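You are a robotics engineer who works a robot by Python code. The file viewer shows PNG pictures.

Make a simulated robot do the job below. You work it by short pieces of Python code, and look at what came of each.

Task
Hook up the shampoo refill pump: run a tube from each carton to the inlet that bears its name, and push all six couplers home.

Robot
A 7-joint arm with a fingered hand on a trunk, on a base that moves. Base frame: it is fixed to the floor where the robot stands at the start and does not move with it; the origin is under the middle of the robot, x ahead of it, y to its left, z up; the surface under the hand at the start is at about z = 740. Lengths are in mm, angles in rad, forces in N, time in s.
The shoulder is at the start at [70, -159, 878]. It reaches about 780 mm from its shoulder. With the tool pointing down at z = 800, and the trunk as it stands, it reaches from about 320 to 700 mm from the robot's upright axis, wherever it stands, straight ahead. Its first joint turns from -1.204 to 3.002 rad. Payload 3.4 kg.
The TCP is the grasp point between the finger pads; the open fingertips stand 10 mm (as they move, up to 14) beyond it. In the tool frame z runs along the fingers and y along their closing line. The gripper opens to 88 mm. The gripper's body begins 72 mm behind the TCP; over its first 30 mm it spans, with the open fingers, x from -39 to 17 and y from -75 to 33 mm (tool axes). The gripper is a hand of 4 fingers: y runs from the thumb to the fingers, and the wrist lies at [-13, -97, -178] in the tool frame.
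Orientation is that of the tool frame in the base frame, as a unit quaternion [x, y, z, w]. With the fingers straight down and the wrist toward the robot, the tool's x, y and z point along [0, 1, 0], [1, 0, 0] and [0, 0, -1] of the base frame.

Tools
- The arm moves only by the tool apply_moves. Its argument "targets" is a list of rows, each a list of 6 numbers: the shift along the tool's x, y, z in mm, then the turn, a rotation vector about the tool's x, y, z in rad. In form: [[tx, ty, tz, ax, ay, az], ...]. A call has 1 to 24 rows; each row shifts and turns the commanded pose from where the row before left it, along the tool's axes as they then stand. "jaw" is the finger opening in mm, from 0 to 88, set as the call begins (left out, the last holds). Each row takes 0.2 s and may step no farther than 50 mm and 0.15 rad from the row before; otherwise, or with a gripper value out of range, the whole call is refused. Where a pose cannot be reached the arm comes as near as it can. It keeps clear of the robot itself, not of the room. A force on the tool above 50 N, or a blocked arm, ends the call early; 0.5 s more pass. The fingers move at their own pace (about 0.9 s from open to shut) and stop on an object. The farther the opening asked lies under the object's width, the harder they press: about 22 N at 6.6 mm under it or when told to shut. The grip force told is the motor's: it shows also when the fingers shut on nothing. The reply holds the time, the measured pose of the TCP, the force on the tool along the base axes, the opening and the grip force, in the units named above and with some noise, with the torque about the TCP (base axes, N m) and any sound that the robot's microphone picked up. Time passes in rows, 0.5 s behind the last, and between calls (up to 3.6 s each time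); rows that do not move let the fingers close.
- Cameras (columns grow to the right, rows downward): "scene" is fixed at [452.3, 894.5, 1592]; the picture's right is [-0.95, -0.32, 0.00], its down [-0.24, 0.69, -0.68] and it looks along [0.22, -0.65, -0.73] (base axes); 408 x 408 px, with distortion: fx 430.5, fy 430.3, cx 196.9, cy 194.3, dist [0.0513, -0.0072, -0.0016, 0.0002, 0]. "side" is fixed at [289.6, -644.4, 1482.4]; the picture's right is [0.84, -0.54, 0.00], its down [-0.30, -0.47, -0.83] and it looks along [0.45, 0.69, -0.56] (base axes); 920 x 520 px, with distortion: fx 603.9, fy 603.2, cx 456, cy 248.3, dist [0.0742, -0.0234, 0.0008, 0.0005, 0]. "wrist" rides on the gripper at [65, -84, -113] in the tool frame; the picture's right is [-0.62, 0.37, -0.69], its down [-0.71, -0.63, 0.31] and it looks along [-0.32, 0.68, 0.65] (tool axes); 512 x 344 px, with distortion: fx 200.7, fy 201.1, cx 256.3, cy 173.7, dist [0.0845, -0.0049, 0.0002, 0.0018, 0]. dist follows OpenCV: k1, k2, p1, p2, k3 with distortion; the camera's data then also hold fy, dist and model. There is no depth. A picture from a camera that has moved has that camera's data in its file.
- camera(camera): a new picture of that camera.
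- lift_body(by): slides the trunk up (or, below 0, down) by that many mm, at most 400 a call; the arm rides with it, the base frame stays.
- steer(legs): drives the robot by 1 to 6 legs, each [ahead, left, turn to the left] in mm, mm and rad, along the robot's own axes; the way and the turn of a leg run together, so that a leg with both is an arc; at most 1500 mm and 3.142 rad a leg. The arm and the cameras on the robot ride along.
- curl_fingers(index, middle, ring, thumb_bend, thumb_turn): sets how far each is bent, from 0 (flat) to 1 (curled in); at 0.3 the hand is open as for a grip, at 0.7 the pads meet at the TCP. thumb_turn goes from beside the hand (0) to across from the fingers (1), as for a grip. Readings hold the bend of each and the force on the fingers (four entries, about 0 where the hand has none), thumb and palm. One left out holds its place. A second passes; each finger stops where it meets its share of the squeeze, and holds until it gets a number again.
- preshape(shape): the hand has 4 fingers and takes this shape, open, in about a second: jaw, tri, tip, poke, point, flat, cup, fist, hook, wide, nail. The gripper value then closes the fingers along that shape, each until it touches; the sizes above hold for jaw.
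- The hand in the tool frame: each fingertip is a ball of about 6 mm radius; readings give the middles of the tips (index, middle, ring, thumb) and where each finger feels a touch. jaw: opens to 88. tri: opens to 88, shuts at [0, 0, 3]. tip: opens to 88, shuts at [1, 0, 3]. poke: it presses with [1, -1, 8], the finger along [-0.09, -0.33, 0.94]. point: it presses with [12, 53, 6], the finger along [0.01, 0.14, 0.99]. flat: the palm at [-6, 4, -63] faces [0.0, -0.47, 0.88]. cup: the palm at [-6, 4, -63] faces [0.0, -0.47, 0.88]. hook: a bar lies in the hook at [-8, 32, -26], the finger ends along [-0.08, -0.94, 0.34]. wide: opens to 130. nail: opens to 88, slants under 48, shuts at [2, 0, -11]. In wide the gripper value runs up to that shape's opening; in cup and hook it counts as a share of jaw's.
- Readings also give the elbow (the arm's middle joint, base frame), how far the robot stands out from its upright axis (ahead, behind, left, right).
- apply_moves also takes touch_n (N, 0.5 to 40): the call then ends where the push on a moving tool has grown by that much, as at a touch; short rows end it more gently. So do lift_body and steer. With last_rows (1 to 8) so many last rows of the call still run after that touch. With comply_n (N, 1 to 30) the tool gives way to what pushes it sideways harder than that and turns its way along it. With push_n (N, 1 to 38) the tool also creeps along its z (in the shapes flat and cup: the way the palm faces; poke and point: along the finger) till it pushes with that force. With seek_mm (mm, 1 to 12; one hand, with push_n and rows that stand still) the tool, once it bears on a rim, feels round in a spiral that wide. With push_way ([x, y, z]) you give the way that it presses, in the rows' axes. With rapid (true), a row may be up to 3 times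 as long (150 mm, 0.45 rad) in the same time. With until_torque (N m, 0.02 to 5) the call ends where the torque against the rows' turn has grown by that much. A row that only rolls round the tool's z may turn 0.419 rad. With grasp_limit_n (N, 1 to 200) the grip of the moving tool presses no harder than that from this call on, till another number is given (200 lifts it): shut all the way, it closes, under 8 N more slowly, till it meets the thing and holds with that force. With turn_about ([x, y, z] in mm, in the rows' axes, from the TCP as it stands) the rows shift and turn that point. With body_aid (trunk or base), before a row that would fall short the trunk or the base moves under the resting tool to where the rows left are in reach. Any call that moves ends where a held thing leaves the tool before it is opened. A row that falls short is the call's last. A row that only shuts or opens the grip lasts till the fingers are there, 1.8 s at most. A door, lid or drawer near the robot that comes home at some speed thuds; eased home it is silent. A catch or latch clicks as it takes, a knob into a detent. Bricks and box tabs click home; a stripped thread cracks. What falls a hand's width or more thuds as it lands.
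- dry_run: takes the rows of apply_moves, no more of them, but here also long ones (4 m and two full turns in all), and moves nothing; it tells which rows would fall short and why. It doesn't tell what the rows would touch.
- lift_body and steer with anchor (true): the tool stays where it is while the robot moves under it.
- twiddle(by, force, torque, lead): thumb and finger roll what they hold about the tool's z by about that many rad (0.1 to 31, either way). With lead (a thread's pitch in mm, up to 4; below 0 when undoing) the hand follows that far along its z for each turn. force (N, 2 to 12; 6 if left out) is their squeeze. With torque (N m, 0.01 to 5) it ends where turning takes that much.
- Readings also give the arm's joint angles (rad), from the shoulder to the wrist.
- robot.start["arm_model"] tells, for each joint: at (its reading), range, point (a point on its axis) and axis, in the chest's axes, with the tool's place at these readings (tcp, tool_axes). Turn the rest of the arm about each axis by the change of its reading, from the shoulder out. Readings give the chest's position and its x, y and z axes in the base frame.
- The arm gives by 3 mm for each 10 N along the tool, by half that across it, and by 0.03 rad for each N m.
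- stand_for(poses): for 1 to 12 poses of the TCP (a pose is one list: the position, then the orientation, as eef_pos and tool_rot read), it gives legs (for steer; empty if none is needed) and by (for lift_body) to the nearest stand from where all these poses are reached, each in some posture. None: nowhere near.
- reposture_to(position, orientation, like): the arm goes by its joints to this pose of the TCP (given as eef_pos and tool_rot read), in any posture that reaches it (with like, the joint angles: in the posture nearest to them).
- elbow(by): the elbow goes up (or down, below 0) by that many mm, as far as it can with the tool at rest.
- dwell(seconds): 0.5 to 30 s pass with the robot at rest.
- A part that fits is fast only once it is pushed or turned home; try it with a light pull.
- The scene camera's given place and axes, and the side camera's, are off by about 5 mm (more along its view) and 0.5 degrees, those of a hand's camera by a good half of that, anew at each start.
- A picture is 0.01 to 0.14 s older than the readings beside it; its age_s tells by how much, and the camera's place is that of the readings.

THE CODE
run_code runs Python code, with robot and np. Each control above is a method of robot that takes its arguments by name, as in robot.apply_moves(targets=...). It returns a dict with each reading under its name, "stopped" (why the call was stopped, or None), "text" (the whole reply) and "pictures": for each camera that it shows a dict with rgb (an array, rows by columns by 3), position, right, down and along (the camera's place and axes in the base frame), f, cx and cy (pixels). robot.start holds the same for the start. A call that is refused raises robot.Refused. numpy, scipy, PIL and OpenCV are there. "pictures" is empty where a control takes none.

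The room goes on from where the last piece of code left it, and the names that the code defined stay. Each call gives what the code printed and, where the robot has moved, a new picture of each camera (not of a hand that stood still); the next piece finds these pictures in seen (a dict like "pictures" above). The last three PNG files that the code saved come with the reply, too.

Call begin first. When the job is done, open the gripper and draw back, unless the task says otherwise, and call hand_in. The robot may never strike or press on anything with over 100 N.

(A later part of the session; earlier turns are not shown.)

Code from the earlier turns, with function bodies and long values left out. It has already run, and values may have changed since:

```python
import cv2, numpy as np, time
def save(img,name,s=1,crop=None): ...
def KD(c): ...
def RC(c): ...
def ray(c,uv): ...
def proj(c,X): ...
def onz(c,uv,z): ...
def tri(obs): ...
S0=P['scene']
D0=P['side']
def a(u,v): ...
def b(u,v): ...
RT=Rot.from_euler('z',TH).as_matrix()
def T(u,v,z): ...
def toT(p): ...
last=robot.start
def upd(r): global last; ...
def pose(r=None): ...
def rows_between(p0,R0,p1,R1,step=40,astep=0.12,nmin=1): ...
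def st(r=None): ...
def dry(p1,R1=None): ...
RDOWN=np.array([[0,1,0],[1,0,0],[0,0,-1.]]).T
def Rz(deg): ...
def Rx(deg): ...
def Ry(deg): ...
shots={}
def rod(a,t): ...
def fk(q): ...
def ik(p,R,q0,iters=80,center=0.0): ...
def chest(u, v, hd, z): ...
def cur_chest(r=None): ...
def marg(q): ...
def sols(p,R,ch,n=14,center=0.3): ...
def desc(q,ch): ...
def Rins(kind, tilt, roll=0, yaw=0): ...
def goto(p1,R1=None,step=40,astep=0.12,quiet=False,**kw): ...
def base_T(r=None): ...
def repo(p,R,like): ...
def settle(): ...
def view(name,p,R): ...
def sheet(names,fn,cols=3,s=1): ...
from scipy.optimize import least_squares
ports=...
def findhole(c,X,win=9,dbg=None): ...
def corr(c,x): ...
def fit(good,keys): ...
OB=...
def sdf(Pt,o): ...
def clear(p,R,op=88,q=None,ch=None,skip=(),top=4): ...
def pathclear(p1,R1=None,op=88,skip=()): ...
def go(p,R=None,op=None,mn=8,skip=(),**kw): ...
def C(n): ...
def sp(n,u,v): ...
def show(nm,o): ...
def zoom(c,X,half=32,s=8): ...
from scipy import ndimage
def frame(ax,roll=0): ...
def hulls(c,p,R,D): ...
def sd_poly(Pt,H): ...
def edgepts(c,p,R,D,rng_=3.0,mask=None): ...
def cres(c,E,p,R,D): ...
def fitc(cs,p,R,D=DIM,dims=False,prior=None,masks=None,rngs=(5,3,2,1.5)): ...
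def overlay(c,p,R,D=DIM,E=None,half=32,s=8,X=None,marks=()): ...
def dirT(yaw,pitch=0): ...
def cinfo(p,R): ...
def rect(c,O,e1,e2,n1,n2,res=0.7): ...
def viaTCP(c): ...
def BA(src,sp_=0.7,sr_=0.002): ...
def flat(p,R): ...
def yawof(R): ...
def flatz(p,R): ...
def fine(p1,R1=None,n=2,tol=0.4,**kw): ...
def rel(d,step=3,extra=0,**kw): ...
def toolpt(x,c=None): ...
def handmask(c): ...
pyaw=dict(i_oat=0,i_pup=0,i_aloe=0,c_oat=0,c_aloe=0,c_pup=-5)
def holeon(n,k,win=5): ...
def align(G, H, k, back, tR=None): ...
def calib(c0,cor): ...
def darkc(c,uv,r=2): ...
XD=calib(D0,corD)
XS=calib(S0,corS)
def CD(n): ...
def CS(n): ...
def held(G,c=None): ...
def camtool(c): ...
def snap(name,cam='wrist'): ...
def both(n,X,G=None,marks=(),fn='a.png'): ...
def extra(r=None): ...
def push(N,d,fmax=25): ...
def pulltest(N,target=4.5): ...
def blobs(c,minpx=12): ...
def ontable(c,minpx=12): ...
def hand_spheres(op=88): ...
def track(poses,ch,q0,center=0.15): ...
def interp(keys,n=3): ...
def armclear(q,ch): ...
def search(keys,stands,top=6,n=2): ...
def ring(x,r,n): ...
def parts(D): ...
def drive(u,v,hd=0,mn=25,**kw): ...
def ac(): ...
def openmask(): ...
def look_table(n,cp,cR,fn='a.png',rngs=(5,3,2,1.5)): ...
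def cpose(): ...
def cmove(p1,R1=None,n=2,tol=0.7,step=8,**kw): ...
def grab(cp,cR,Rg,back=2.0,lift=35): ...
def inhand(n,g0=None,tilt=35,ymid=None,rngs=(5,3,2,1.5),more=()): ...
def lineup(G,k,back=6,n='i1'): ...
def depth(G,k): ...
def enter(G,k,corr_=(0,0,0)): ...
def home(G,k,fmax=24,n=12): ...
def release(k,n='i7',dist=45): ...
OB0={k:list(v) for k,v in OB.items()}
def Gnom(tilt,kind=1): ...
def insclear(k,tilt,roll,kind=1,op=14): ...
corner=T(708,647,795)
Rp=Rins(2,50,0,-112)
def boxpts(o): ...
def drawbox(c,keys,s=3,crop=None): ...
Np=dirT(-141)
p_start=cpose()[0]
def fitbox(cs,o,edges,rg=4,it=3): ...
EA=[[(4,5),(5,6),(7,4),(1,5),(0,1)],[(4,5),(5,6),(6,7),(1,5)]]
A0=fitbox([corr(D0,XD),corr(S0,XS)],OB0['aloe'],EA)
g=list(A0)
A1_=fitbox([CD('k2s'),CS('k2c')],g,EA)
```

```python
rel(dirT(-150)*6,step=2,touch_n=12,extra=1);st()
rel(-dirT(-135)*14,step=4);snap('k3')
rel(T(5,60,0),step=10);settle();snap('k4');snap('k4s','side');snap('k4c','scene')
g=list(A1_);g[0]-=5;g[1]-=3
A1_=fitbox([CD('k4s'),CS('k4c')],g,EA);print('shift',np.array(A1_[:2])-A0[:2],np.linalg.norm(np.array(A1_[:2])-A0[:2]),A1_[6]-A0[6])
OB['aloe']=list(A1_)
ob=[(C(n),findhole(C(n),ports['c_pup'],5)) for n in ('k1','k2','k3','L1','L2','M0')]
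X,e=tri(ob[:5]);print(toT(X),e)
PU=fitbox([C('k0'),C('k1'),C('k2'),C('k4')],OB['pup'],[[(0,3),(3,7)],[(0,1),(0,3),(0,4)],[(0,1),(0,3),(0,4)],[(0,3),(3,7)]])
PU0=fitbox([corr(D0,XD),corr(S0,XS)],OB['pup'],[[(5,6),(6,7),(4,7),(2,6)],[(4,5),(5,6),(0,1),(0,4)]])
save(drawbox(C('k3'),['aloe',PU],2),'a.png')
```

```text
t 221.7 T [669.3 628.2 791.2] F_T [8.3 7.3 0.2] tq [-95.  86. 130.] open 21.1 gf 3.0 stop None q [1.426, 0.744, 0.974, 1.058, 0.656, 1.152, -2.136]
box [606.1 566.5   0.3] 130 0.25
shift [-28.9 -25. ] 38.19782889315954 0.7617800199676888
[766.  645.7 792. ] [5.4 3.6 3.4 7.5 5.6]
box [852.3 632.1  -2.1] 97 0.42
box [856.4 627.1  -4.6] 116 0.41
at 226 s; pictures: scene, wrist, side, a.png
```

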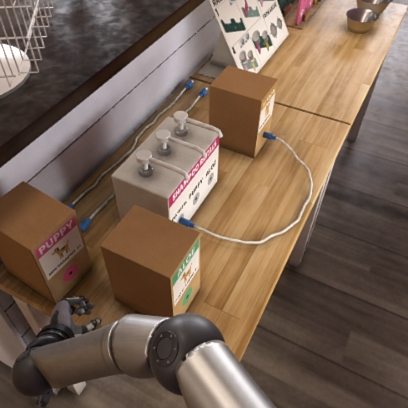

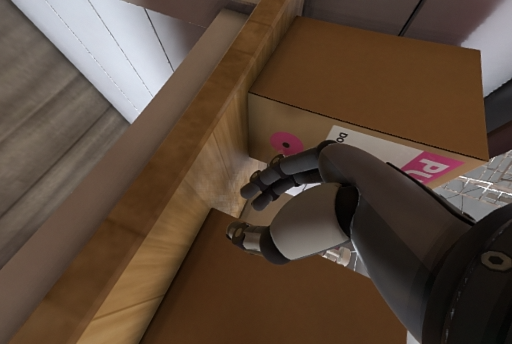

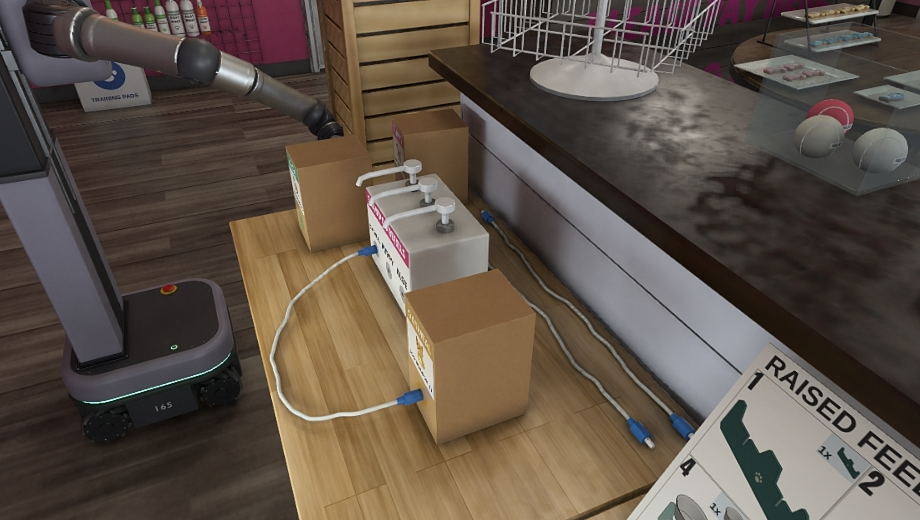

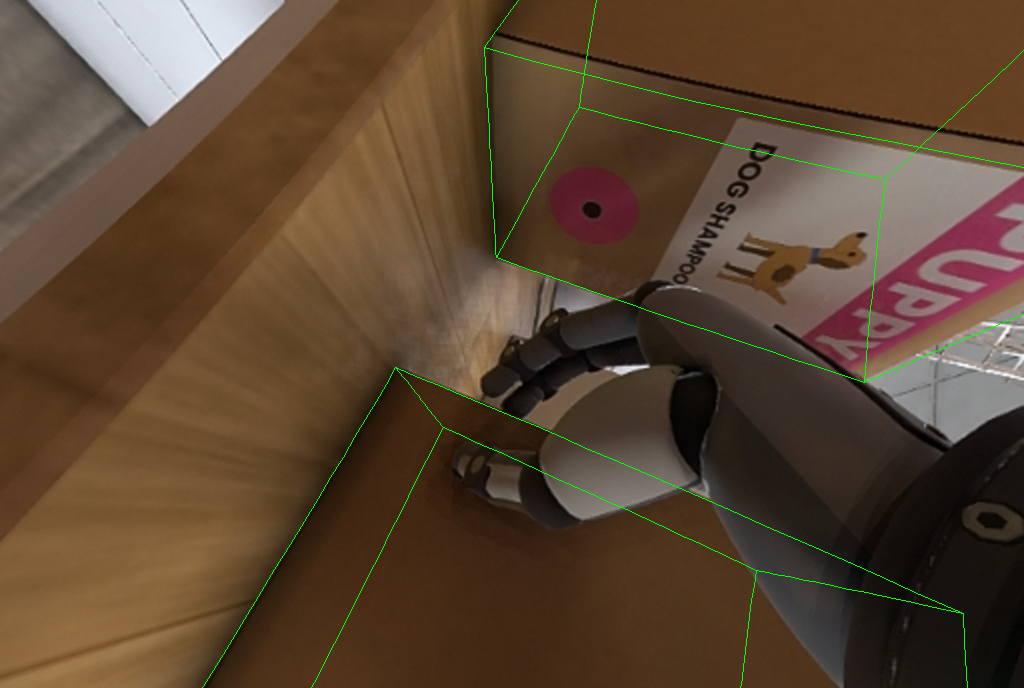

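```python
def holeat(c,uv,rad=5):
    g=c['rgb'][...,0].astype(float) if 0 else c['rgb'].astype(float).max(2)
    uv=np.array(uv,float)
    for i in range(3):
        x1,y1=int(round(uv[0])),int(round(uv[1]));w=int(rad)+1
        s=g[y1-w:y1+w+1,x1-w:x1+w+1];yy,xx=np.mgrid[-w:w+1,-w:w+1];m=((xx+x1-uv[0])**2+(yy+y1-uv[1])**2)<=rad**2
        bg=np.percentile(s[m],70);lo=s[m].min();wt=np.clip((bg-s)/(bg-lo+1e-6)-0.25,0,0.6)*m
        uv=np.array([x1+(wt*xx).sum()/wt.sum(),y1+(wt*yy).sum()/wt.sum()])
    return uv
ob=[(C('k1'),holeat(C('k1'),(286,126),7)),(C('k2'),holeat(C('k2'),(294,102),7)),(C('k3'),holeat(C('k3'),(296,104.5),7)),(C('k4'),holeat(C('k4'),(286,145),6)),
    (C('L1'),holeat(C('L1'),sp('L1',1208,393)[1],3)),(C('L2'),holeat(C('L2'),sp('L2',388,951)[1],3))]
X,e=tri(ob);print(toT(X),e)
for c,uv in ob:
    o,d=ray(c,uv);print(uv,toT(o),toT(o+d*((X-o)@d)))
ports['c_pup']=X;pyaw['c_pup']=-4.7
OB['pup']=[856.4,627.1,74,56,740,941,-4.7]
# label corners for yaw
c=C('k3');print(toT(tri([(C('k3'),(739/2-.25,117/2-.25)),(C('k1'),(699/2-.25,184/2-.25)),(C('L1'),(130+303/5-.4,120+433/5-.4)),(C('L2'),(170+253/5-.4,90+527/5-.4))])[0]),
 toT(tri([(C('L1'),(130+500/5-.4,120+648/5-.4)),(C('L2'),(170+462/5-.4,90+680/5-.4)),(C('k3'),(650/2-.25,283/2-.25))])[0]))
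OB0['pup']=list(OB['pup'])
ports['c_aloe']=T(*(np.array([A1_[0],A1_[1],790])+Rz(A1_[6])@[-74,0,0]));pyaw['c_aloe']=A1_[6];print(toT(ports['c_aloe']))
for tilt in (18,22,26,30): print('  tilt',tilt,[(r,insclear('c_pup',tilt,r)[0]) for r in (-15,-25,-35,-45)])
```

```text
[780.1 635.8 790.1] [0.3 0.4 0.5 0.4 1.2 1.1]
[285.3 126. ] [658.9 793.6 814.2] [780.3 635.9 790.3]
[293.8 102.4] [643.6 778.3 814.4] [780.3 635.9 790.4]
[295.5 104.5] [644.3 780.8 810.9] [779.9 635.7 789.7]
[285.6 144.7] [649.  841.3 810.6] [779.9 635.7 789.7]
[198.  230.9] [ 635.7  766.  1132. ] [781.  636.5 790.2]
[228.1 215. ] [ 636.4  824.1 1092.7] [779.3 635.2 790.1]
[785.3 685.5 828.4] [779.1 586.  829.7]
[532.1 566.2 790. ]
  tilt 18 [(-15, (7, 'aloe', 'fing')), (-25, (11, 'aloe', 'fing')), (-35, (14, 'pup', 'thumb')), (-45, (14, 'pup', 'thumb'))]
  tilt 22 [(-15, (4, 'aloe', 'fing')), (-25, (8, 'aloe', 'fing')), (-35, (13, 'aloe', 'fing')), (-45, (15, 'pup', 'thumb'))]
  tilt 26 [(-15, (0, 'aloe', 'fing')), (-25, (4, 'aloe', 'fing')), (-35, (11, 'aloe', 'fing')), (-45, (15, 'aloe', 'fing'))]
  tilt 30 [(-15, (-3, 'aloe', 'fing')), (-25, (1, 'aloe', 'fing')), (-35, (8, 'aloe', 'fing')), (-45, (12, 'aloe', 'fing'))]
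at 226 s; pictures: none, as the robot has not moved
```

```python
p,R,D,Es,q=fitc([CD('k4s')],T(873,-158,749),frame(dirT(-97)),prior=flatz,rngs=(4,3,2,1.5));print(cinfo(p,R),q);t2p,t2R=p,R
p,R,D,Es,q=fitc([CD('k4s')],T(937,-177,749),frame(dirT(-97)),prior=flatz,rngs=(4,3,2,1.5));print(cinfo(p,R),q);t3p,t3R=p,R
yw=yawof(t2R)
for rl in (30,-30): print(rl,toT(Rins(2,0,rl,yw)@[-13,-97,-178]))
print(clear(t2p+[0,0,3],Rins(2,5,0,yw),36))
res=search([(T(830,-160,1000),Rins(2,5,0,yw)),(t2p+[0,0,3],Rins(2,5,0,yw))],[(130,v,0,z) for v in (-100,0,100) for z in (950,1050,1130)],top=5)
res2=search([(T(830,-160,1150),Rins(2,5,0,yw)),(T(830,-190,1320),Rins(2,5,35,yw)),(T(810,-210,1480),Rins(2,5,70,yw)),(T(600,-210,1520),Rins(2,5,70,yw))],[(130,v,0,1210) for v in (-100,0,100)],top=5)
```

```text
centre [ 873.9 -160.2  748.9] yaw -89.5 pitch 0.1 roll -0 tip [ 874.2 -187.2  748.9] (83, 0.1)
centre [ 938.1 -178.3  748.9] yaw -90.2 pitch 0.0 roll -0 tip [ 938.  -205.3  748.9] (72, 0.1)
30 [-172.9  -14.6  105.7]
-30 [  5.1 -13.  202.7]
[(3, 'table', 'thumb'), (30, 'oat', 'cam'), (46, 'wall', 'fing'), (83, 'sign', 'wrist')]
0.37 (130, -100, 0, 1210) m 0.41 ac 255 [ 1.89  0.17  1.3   0.72  1.53  1.15 -2.59] [ 2.53  0.91  1.56  2.05  0.69  1.28 -1.89]
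0.29 (130, 100, 0, 1210) m 0.29 ac 264 [ 2.08  0.43  0.67  0.72 -0.91 -0.9   0.08] [ 2.38  1.4   1.72  1.92 -2.21 -0.87  0.73]
0.28 (130, 0, 0, 1210) m 0.28 ac 259 [ 1.9   0.41  1.29  0.83  1.56  1.1  -2.72] [ 2.48  1.2   1.62  2.04  0.76  1.08 -2.11]
at 226 s; pictures: none, as the robot has not moved
```

```python
go(T(620,830,800),Rp)
go(T(500,850,800),Rins(2,70,0,-130));ac()
upd(robot.lift_body(by=-230));st();ac()
c=snap('u0');print(toT(c['along']),toT(c['position']))
save(c['rgb'],'a.png',2.5)
```

```text
t 227.2 T [620.8 829.3 801.2] F_T [0.4 0.3 0.6] tq [-25.  26.  10.] open 22.0 gf 0.0 stop None q [1.478, 0.525, 1.009, 1.473, 0.747, 1.674, -1.847]
t 228.5 T [499.  849.2 799.3] F_T [-0.4  0.5  0.2] tq [ 20.   3. -10.] open 22.0 gf 0.0 stop None q [1.468, 0.298, 0.785, 1.485, 1.21, 2.018, -1.576]
   clear [(131, 'table', 'fing'), (188, 'slat', 'forearm'), (202, 'aloe', 'fing'), (277, 'pup', 'fing')] elbow [ 441.   856.3 1085.8]
t 232.1 T [499. 849. 569.] F_T [-0.2  0.1 -0.5] tq [  2. -10.  10.] open 22.0 gf 0.1 stop None q [1.464, 0.291, 0.778, 1.473, 1.215, 2.009, -1.576]
   clear [(127, 'table', 'upper'), (189, 'slat', 'forearm'), (190, 'aloe', 'upper'), (305, 'pup', 'fing')] elbow [441.1 858.  860.1]
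[ 0.1 -1.   0.1] [ 516.5 1001.6  548.4]
at 232 s; pictures: scene, wrist, side, a.png
```

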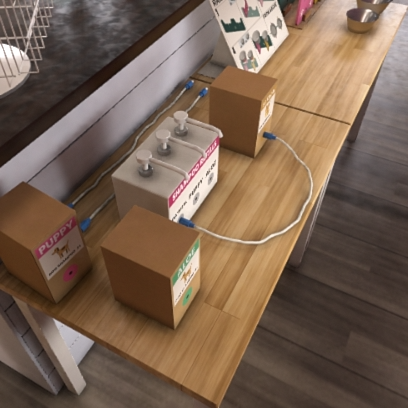

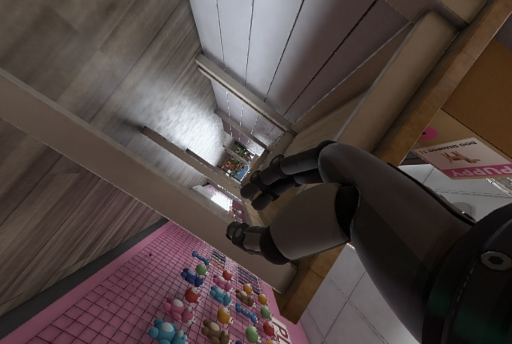

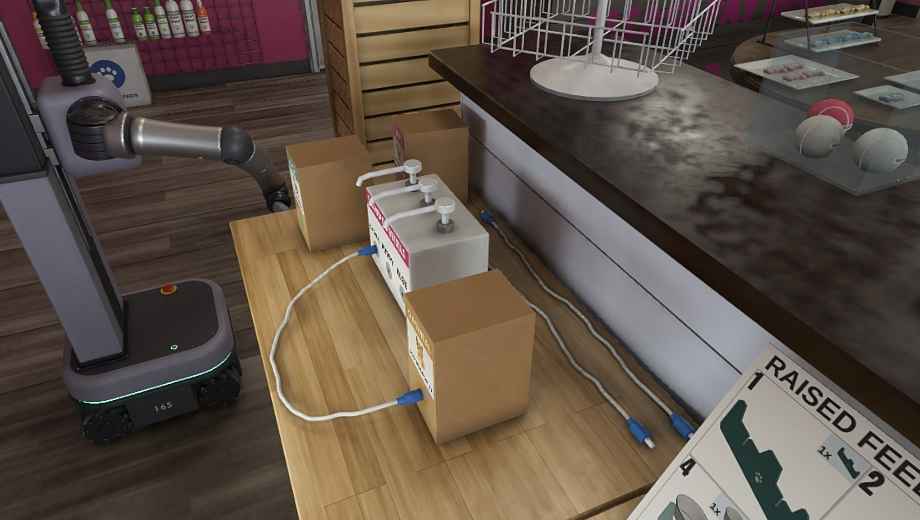

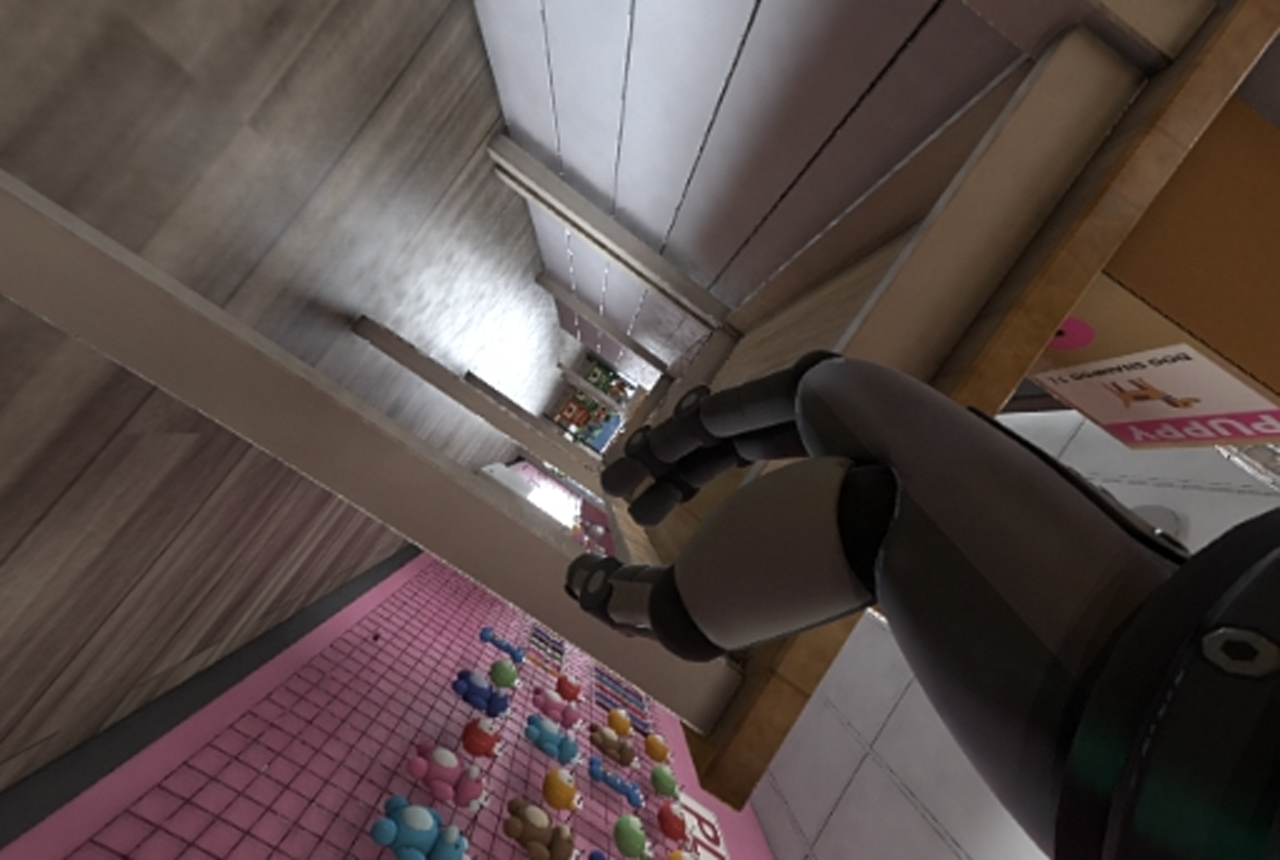

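```python
print('leg foot',toT(onz(C('u0'),(362/2.5,315/2.5),0)),toT(onz(C('u0'),(353/2.5,328/2.5),0)))
upd(robot.lift_body(by=260));st()
go(T(520,850,1080),RT@RDOWN);ac()
res=search([(T(830,-160,1000),Rins(2,5,0,yw)),(t2p+[0,0,3],Rins(2,5,0,yw))],[(u,v,h,z) for u in (240,280) for v in (110,) for h in (0,) for z in (1000,1080,1150)],top=6)
res2=search([(T(830,-160,1150),Rins(2,5,0,yw)),(T(830,-190,1320),Rins(2,5,35,yw)),(T(810,-210,1480),Rins(2,5,70,yw)),(T(600,-210,1520),Rins(2,5,70,yw))],[(u,110,0,1210) for u in (240,280)],top=5)
```

```text
leg foot [ 447.9 -176.7    0. ] [ 413.6 -180.1    0. ]
t 236.0 T [497.6 849.1 828.9] F_T [0.1 0.1 0.6] tq [  5. -30.  20.] open 22.0 gf 0.2 stop None q [1.475, 0.295, 0.778, 1.487, 1.218, 2.012, -1.574]
t 239.7 T [ 521.4  848.  1079.5] F_T [ 0.2  0.3 -0.4] tq [-15. -33.  40.] open 22.0 gf 0.0 stop None q [2.532, 1.48, 0.941, 2.321, 1.361, 1.323, -2.276]
   clear [(237, 'aloe', 'fing'), (268, 'slat', 'fing'), (306, 'pup', 'fing'), (349, 'table', 'fing')] elbow [ 217.   638.8 1193.6]
0.74 (280, 110, 0, 1080) m 0.74 ac 66 [ 2.23  1.13  1.06  1.75 -1.72 -1.12  0.61] [ 1.75  0.84  0.77  1.45 -2.1  -0.5   1.04]
0.69 (240, 110, 0, 1080) m 0.69 ac 65 [ 2.27  0.95  0.9   1.55 -1.58 -0.98  0.55] [ 1.8   0.6   0.53  1.21 -1.69 -0.31  0.89]
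0.66 (240, 110, 0, 1150) m 0.72 ac 61 [ 2.25  0.92  0.71  1.61 -1.66 -0.78  0.68] [ 1.61  0.46  0.41  1.01 -1.68 -0.15  1.01]
0.62 (280, 110, 0, 1000) m 0.62 ac 66 [ 2.34  1.05  1.12  1.62 -1.58 -1.26  0.51] [ 1.96  0.92  0.78  1.56 -1.91 -0.64  0.85]
0.61 (280, 110, 0, 1150) m 0.61 ac 66 [ 2.14  1.14  0.96  1.8  -1.85 -0.96  0.72] [ 1.51  0.78  0.88  1.28 -2.26 -0.42  1.15]
0.61 (240, 110, 0, 1000) m 0.61 ac 66 [ 2.36  0.89  0.97  1.41 -1.45 -1.14  0.43] [ 1.97  0.71  0.62  1.33 -1.61 -0.5   0.71]
0.40 (240, 110, 0, 1210) m 0.40 ac 261 [ 2.29  0.94  0.93  1.53 -1.55 -1.03  0.52] [ 2.46  1.58  1.94  2.1  -1.96 -1.08  0.58]
0.38 (280, 110, 0, 1210) m 0.38 ac 251 [ 2.16  1.13  1.21  1.72  1.42  1.2  -2.56] [ 2.5   1.62  2.02  2.13  1.28  1.18 -2.59]
at 240 s; pictures: scene, wrist, side
```

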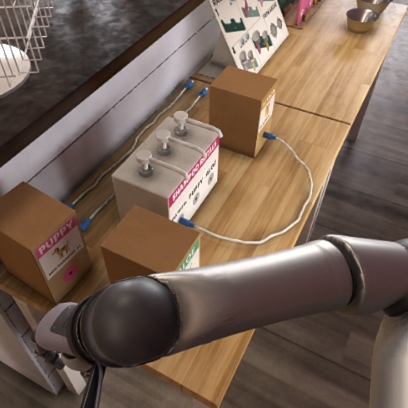

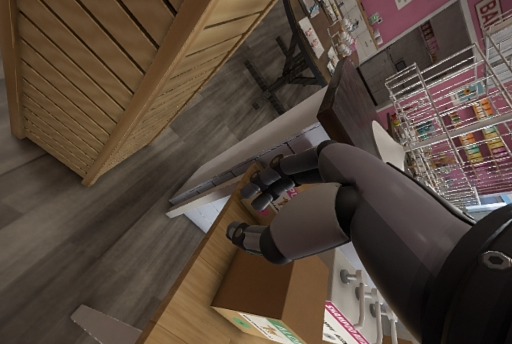

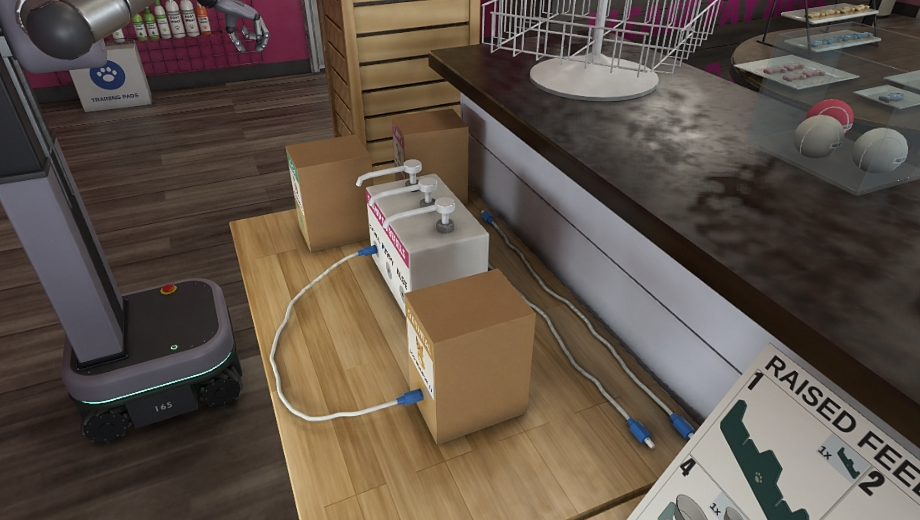

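```python
upd(robot.preshape(shape='tip')); upd(robot.apply_moves(targets=[[0]*6]*2,jaw=36))
drive(100,120,0)
drive(240,115,0);st();ac();print(last['chest position'],last['stands out'])
```

```text
base [ 97.7 124.4   0. ] None
base [235.  115.2   0. ] None
t 249.2 T [ 660.  -117.8 1079.6] F_T [-0.2  0.2  0.1] tq [ 38.  16. -20.] open 35.4 gf 0.1 stop None q [2.532, 1.48, 0.941, 2.321, 1.361, 1.323, -2.274]
   clear [(144, 'oat', 'thumb'), (169, 'sign', 'fing'), (219, 'counter', 'fing'), (267, 'wall', 'fing')] elbow [ 347.  -319.7 1197.9]
[253.4, 73.8, 1166.1] [465.0, 250.0, 249.0, 504.0]
at 249 s; pictures: scene, wrist, side
```

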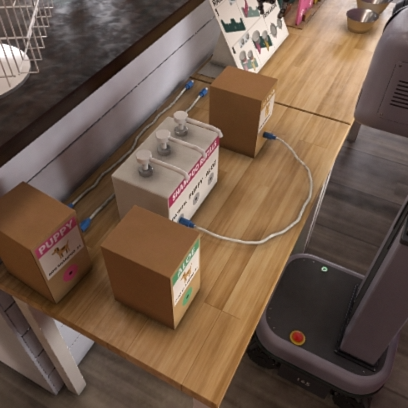

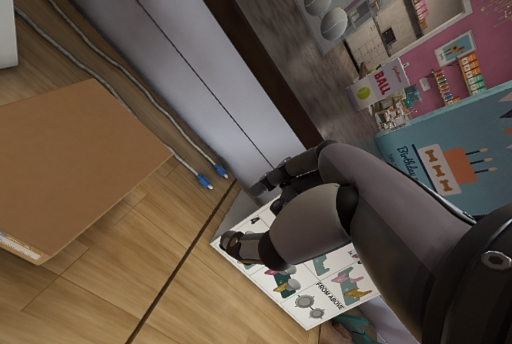

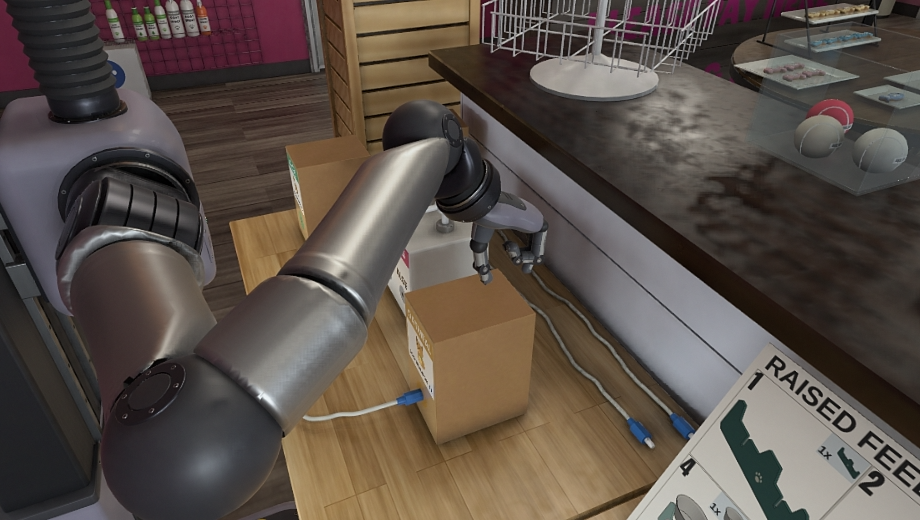

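```python
Rg=Rins(2,5,0,yw)
go(T(800,-160,1060),Rg);ac()
upd(robot.lift_body(by=-70));st()
go(T(850,-160,900),Rg);ac()
go(T(865,-175,800),Rg);ac();settle()
cp,cR=look_table('g0',t2p,t2R,'a.png')
p,R,D,Es,q=fitc([C('g0')],t3p,t3R,prior=flatz);print('t3',cinfo(p,R),q)
save(drawbox(C('g0'),[[1070,-100,101,100,740,840,0]],2),'b.png')
```

```text
t 250.6 T [ 798.5 -158.  1060.4] F_T [ 0.3  0.2 -0.7] tq [ 11.  -8. -20.] open 35.4 gf 0.1 stop None q [2.295, 1.061, 0.878, 1.724, 1.447, 0.988, -2.499]
   clear [(81, 'counter', 'fing'), (111, 'sign', 'fing'), (127, 'wall', 'fing'), (154, 'oat', 'thumb')] elbow [ 433.1 -278.1 1253.5]
t 252.1 T [ 798.4 -156.8  991.7] F_T [-0.3  0.7  0.5] tq [ 62. -10. -10.] open 35.4 gf 0.2 stop None q [2.274, 1.07, 0.906, 1.724, 1.431, 0.995, -2.498]
t 254.0 T [ 851.4 -159.   901.4] F_T [-0.3 -0.   0.4] tq [ 7. 21. 20.] open 35.4 gf 0.1 stop None q [2.016, 0.901, 0.862, 1.489, 1.396, 0.74, -2.463]
   clear [(43, 'counter', 'palm'), (55, 'oat', 'cam'), (69, 'wall', 'fing'), (83, 'sign', 'forearm')] elbow [ 487.5 -249.4 1161.5]
t 255.0 T [ 864.  -177.8  799.4] F_T [-0.2 -0.3 -0.6] tq [  3. -20. -20.] open 35.4 gf 0.1 stop None q [1.77, 0.81, 0.817, 1.292, 1.342, 0.501, -2.419]
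   clear [(35, 'oat', 'cam'), (50, 'table', 'thumb'), (56, 'wall', 'fing'), (58, 'sign', 'forearm')] elbow [ 515.4 -233.2 1118.4]
centre [ 872.  -156.9  748.9] yaw -89.1 pitch -0.3 roll -7 tip [ 872.4 -183.8  748.8] (140, 0.12)
reading minus camera-derived TCP [ 1.3 -0.2  1.9]
t3 centre [ 935.3 -174.4  748.9] yaw -89.6 pitch -0.1 roll 0 tip [ 935.5 -201.4  748.8] (104, 0.16)
at 256 s; pictures: scene, wrist, side, a.png, b.png
```

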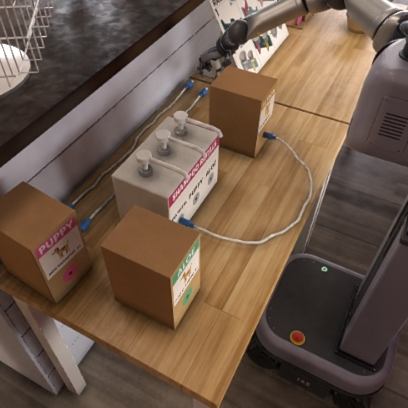

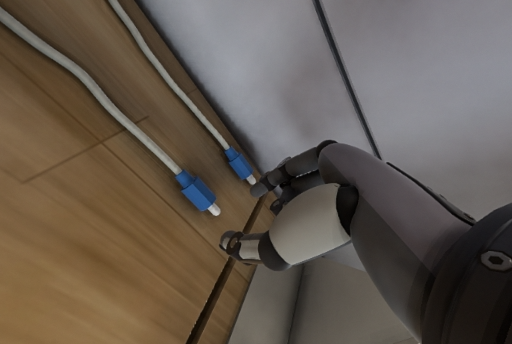

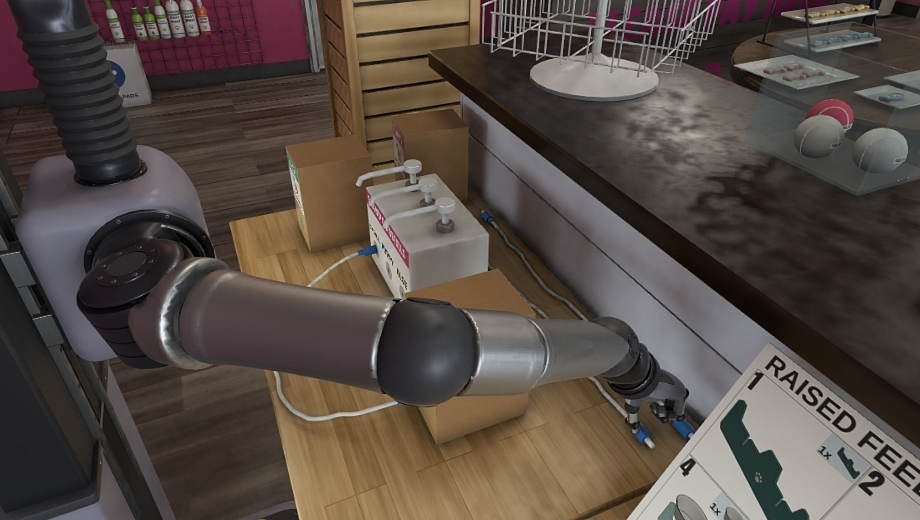

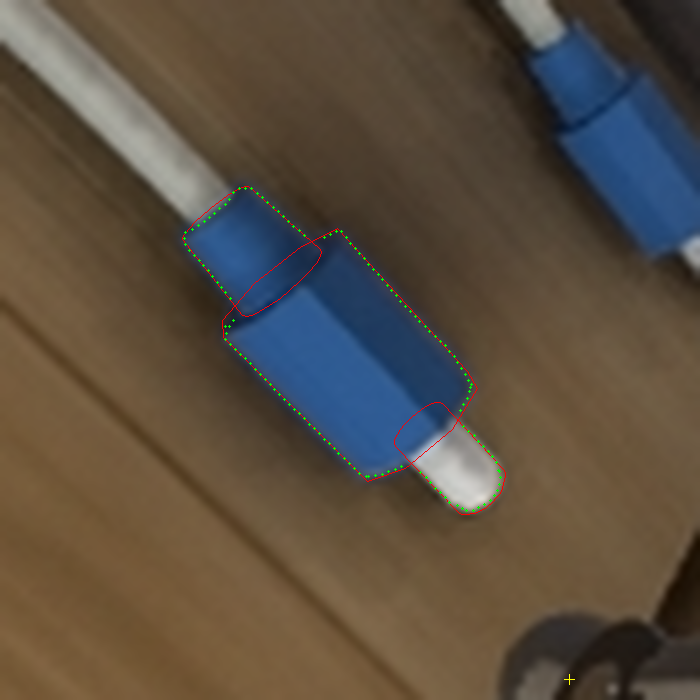

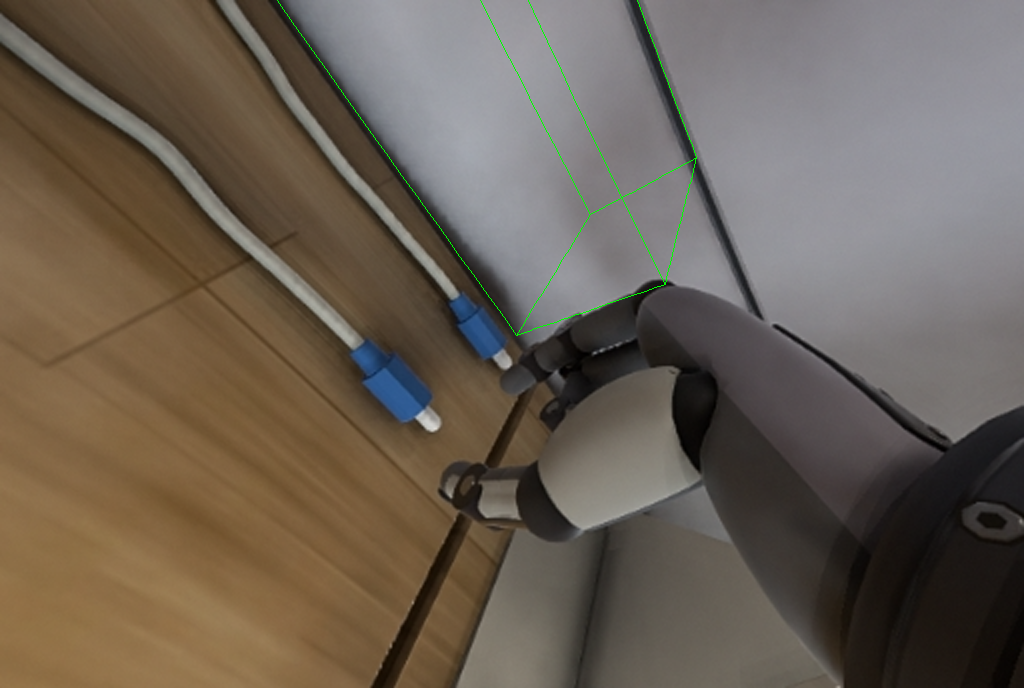

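```python
t3p,t3R=p,R
Rg=Rins(2,5,0,yawof(cR))
grab(cp,cR,Rg,back=1.0,lift=50);ac()
save(zoom(C('g3'),toolpt([0,0,3],shots['g3']),50,8)[0],'a.png')
```

```text
grasp clear [(3, 'table', 'thumb'), (26, 'oat', 'cam'), (48, 'wall', 'fing')]
  cam TCP [ 871.6 -156.5  760.5] target [ 872.  -155.6  760.9] F [ 0.2 -0.4 -0.3]
  cam TCP [ 873.7 -156.2  753. ] target [ 872.  -155.6  751.9] F [-0.4 -0.4 -0.3]
   | finger forces: [0.1, 0.1, 0.1, 0.1, 0.0, 0.1] ; fingertips: [[0.0, 23.8, 3.2], [-7.3, -2.8, -39.0], [-21.0, -6.3, -45.9], [-0.1, -25.2, 2.0]]
t 264.0 T [ 872.3 -155.7  752.4] F_T [ 0.7  1.  -0.1] tq [-11.   8.  10.] open 12.9 gf 21.7 stop None q [1.639, 0.693, 0.813, 1.168, 1.309, 0.422, -2.337]
   | mean force: [-0.03, -0.14, 0.09] ; finger forces: [20.0, 0.0, 0.0, 0.1, 19.9, 0.0] ; fingertips: [[1.5, 11.5, 2.4], [-7.2, -3.0, -48.1], [-20.8, -5.7, -52.9], [-1.7, -13.0, 1.4]] ; touch: [[0.5, 7.6, 3.7], -, -, [-0.1, -9.6, 1.8]]
t 265.9 T [ 874.1 -153.7  801.1] F_T [ 0.7  0.1 -0.2] tq [-43.  13.   0.] open 13.2 gf 22.6 stop None q [1.761, 0.756, 0.84, 1.271, 1.353, 0.527, -2.402]
   clear [(27, 'oat', 'cam'), (46, 'wall', 'fing'), (52, 'table', 'thumb'), (76, 'sign', 'forearm')] elbow [ 528.6 -221.7 1116.5]
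at 266 s; pictures: scene, wrist, side, a.png
```

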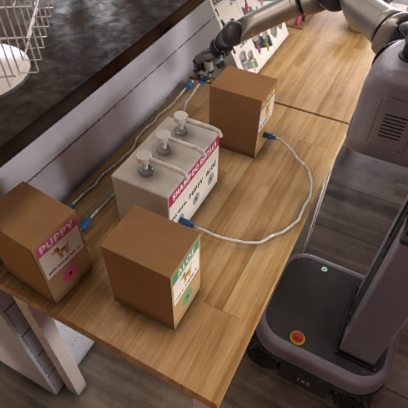

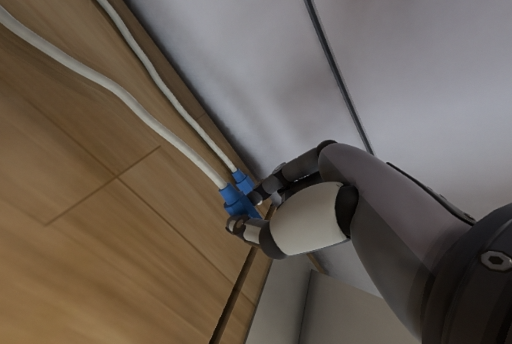

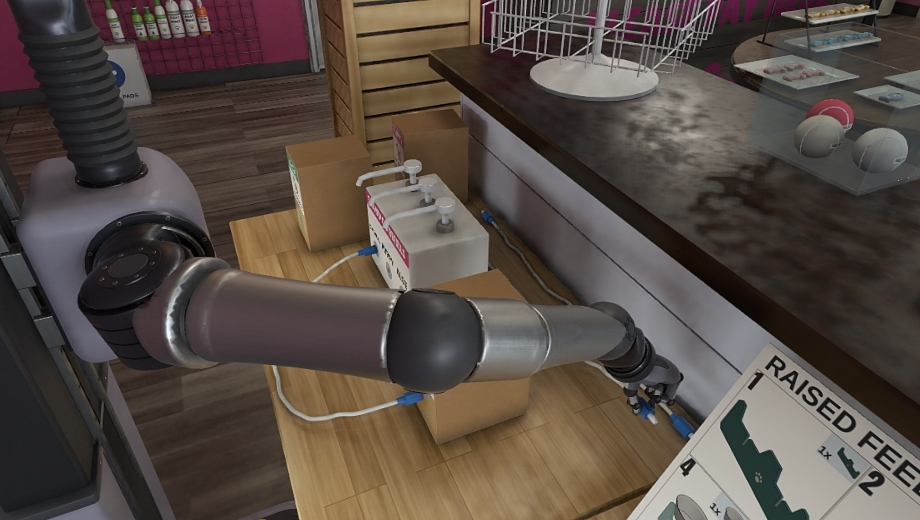

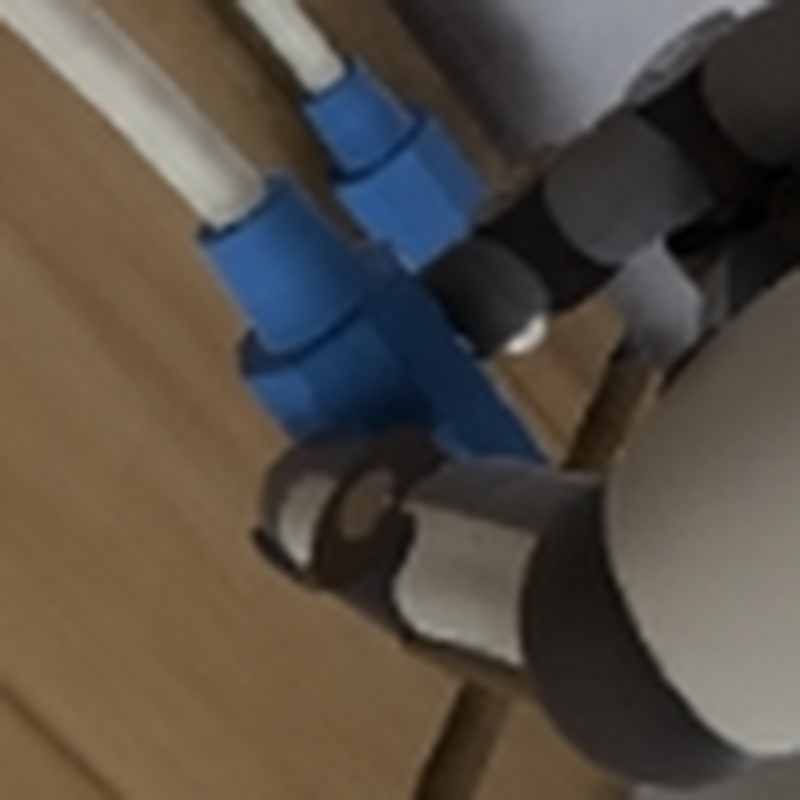

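```python
go(T(835,-160,950),Rg,step=20);ac()
go(T(825,-160,1080),Rg,step=20);ac()
upd(robot.lift_body(by=110));st()
go(T(830,-180,1300),Rins(2,5,30,yw),step=20,astep=0.07);ac()
```

```text
t 268.4 T [ 832.8 -160.9  950.3] F_T [-0.1  0.2 -1.1] tq [-49.  -8.  20.] open 13.2 gf 22.1 stop None q [2.169, 0.96, 0.85, 1.576, 1.456, 0.843, -2.52]
   clear [(40, 'counter', 'fing'), (87, 'wall', 'fing'), (88, 'sign', 'wrist'), (99, 'oat', 'cam')] elbow [ 462.  -260.8 1179.8]
t 270.5 T [ 827.1 -159.9 1080.4] F_T [-0.1 -1.3 -0.1] tq [-15. -33.  10.] open 13.1 gf 22.1 stop None q [2.353, 0.899, 0.955, 1.436, 1.677, 1.114, -2.716]
   clear [(67, 'counter', 'fing'), (108, 'wall', 'fing'), (118, 'sign', 'fing'), (182, 'oat', 'thumb')] elbow [ 453.9 -249.6 1219.2]
t 272.6 T [ 827.9 -160.9 1190.3] F_T [-0.9 -0.  -0.4] tq [-30.  -5.  30.] open 13.1 gf 22.5 stop None q [2.321, 0.915, 0.998, 1.443, 1.648, 1.127, -2.709]
t 274.8 T [ 828.3 -180.2 1300. ] F_T [-0.1  0.4  0.3] tq [ -2.  10. -20.] open 13.1 gf 22.1 stop None q [2.519, 1.14, 1.028, 1.693, 1.279, 0.887, -2.492]
   clear [(250, 'counter', 'thumb'), (258, 'sign', 'thumb'), (268, 'wall', 'fing'), (328, 'oat', 'upper')] elbow [ 398.5 -287.5 1313.2]
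at 275 s; pictures: scene, wrist, side
```

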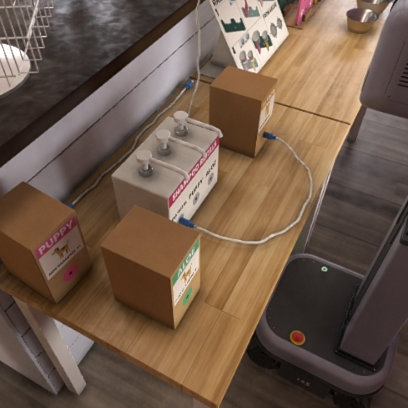

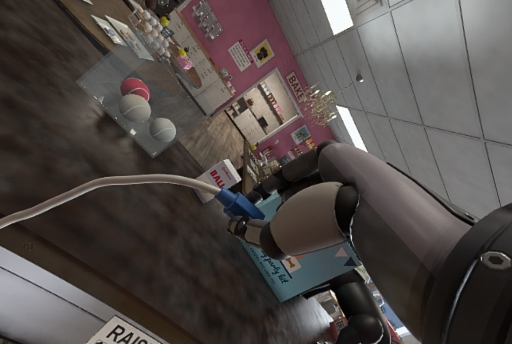

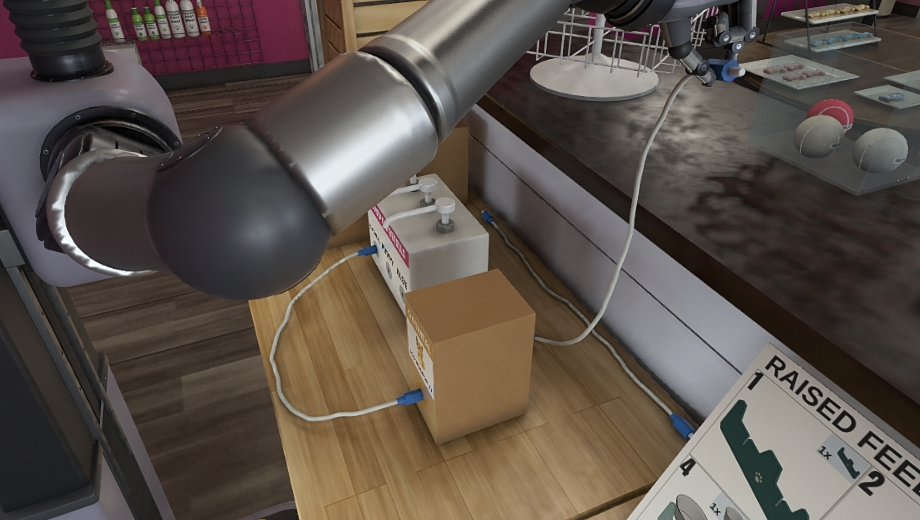

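```python
go(T(825,-215,1400),Rins(2,5,45,yw),step=15,astep=0.06)
go(T(820,-230,1470),Rins(2,5,55,yw),step=12,astep=0.06);ac()
upd(robot.dwell(seconds=2))
```

```text
t 280.9 T [ 823.9 -215.4 1400.2] F_T [0.9 1.4 0.7] tq [-44.  23.  10.] open 13.2 gf 22.0 stop None q [2.611, 1.171, 1.084, 1.595, 1.241, 0.77, -2.564]
t 282.9 T [ 821.  -229.4 1470.5] F_T [ 0.4 -0.  -0.3] tq [-20.  -3. -10.] open 13.2 gf 22.1 stop None q [2.646, 1.136, 1.121, 1.491, 1.229, 0.668, -2.587]
   clear [(328, 'oat', 'upper'), (392, 'sign', 'forearm'), (409, 'counter', 'thumb'), (413, 'spout', 'upper')] elbow [ 384.9 -289.1 1327.4]
at 285 s; pictures: scene, wrist, side
```

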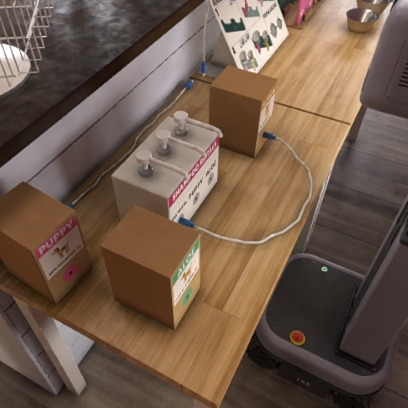

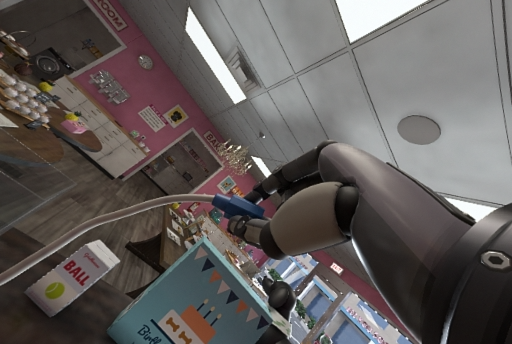

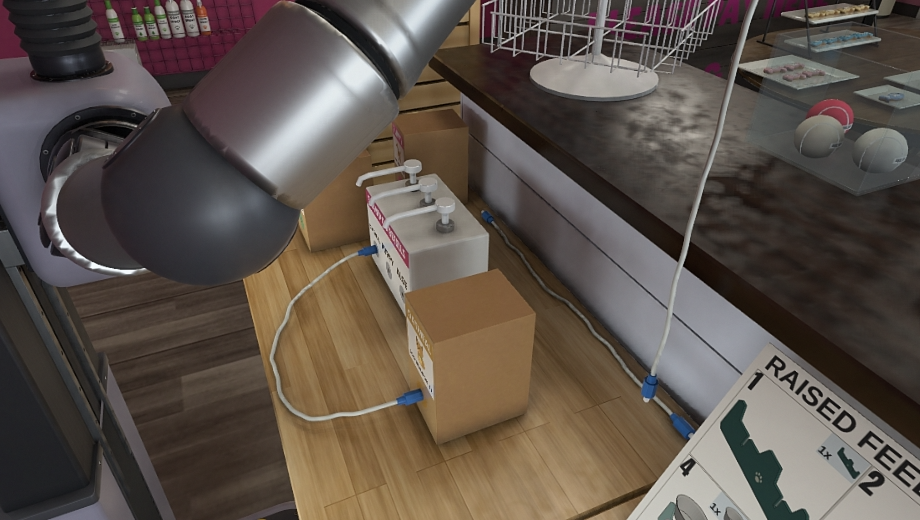

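```python
def now3(n):
    snap(n);snap(n+'s','side');snap(n+'c','scene');return C(n),CD(n+'s'),CS(n+'c')
def blobs3(cs,zmin=735):
    out=[]
    Bs=[[B.mean(0) for B in blobs(c,8)] for c in cs]
    for u1 in Bs[0]:
        for u2 in Bs[1]:
            X,e=tri([(cs[0],u1),(cs[1],u2)])
            if e.max()<4 and X[2]>zmin: out.append(toT(X)); print('  3D blob',toT(X),e.round(1),u1,u2)
    return out
w,d,s=now3('h0');blobs3([d,s]);st()
drive(60,115,0);st()
go(T(500,-230,1470),step=12);upd(robot.dwell(seconds=2));ac()
w,d,s=now3('h1');blobs3([d,s])
```

```text
3D blob [ 741.6   95.6 1012.8] [1.5 1.5] [486.7 216.3] [203.4  65.8]
  3D blob [761.8 139.7 980.6] [1.6 1.6] [486.7 216.3] [188.7  84.7]
  3D blob [629.6 395.7 790.4] [0.1 0.1] [368.1 250.5] [185.7 221.9]
  3D blob [ 878.9 -168.2  837.6] [0.3 0.3] [657.4 393. ] [203.4  65.8]
  3D blob [573.    1.7 789.4] [1.5 1.5] [410.2 397.5] [270.3 135.9]
  3D blob [ 896.4 -207.6  809.3] [3.1 3.1] [681.4 425.5] [203.4  65.8]
  3D blob [ 938.2 -173.5  746.5] [1. 1.] [681.4 425.5] [188.7  84.7]
t 285.0 T [ 820.8 -229.7 1470.5] F_T [ 0.3 -0.1  0.1] tq [-18. -13.  20.] open 13.2 gf 21.9 stop None q [2.648, 1.136, 1.121, 1.491, 1.23, 0.668, -2.588]
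base [ 64.7 119.3  -0. ] None
t 291.9 T [ 645.  -230.1 1469.1] F_T [ 0.4 -0.1  0.3] tq [-11.   8. -10.] open 13.2 gf 21.8 stop None q [2.648, 1.136, 1.121, 1.491, 1.23, 0.668, -2.588]
t 295.2 T [ 498.7 -229.  1470.8] F_T [ 1.3 -0.5 -1.3] tq [  2. -10.  20.] open 13.2 gf 21.7 stop None q [2.813, 1.478, 1.368, 1.908, 1.265, 1.079, -2.667]
   clear [(467, 'oat', 'upper'), (470, 'table', 'upper'), (485, 'sign', 'thumb'), (540, 'spout', 'upper')] elbow [ 153.4 -317.6 1255.4]
  3D blob [762.  139.4 980.3] [1.6 1.6] [486.9 216.6] [188.7  84.7]
  3D blob [629.3 395.5 790.5] [0.1 0.1] [368.1 250.5] [186.  221.9]
  3D blob [547.5 -89.1 896.9] [1.8 1.8] [410.2 397.4] [295.   89.5]
  3D blob [573.9   1.9 789.5] [0.6 0.6] [410.2 397.4] [269.7 135.7]
  3D blob [ 938.2 -173.4  746.5] [1. 1.] [681.4 425.5] [188.7  84.7]
  3D blob [ 570.  -179.2  837.6] [0.7 0.7] [456.4 478.1] [295.   89.5]
at 297 s; pictures: scene, wrist, side
```

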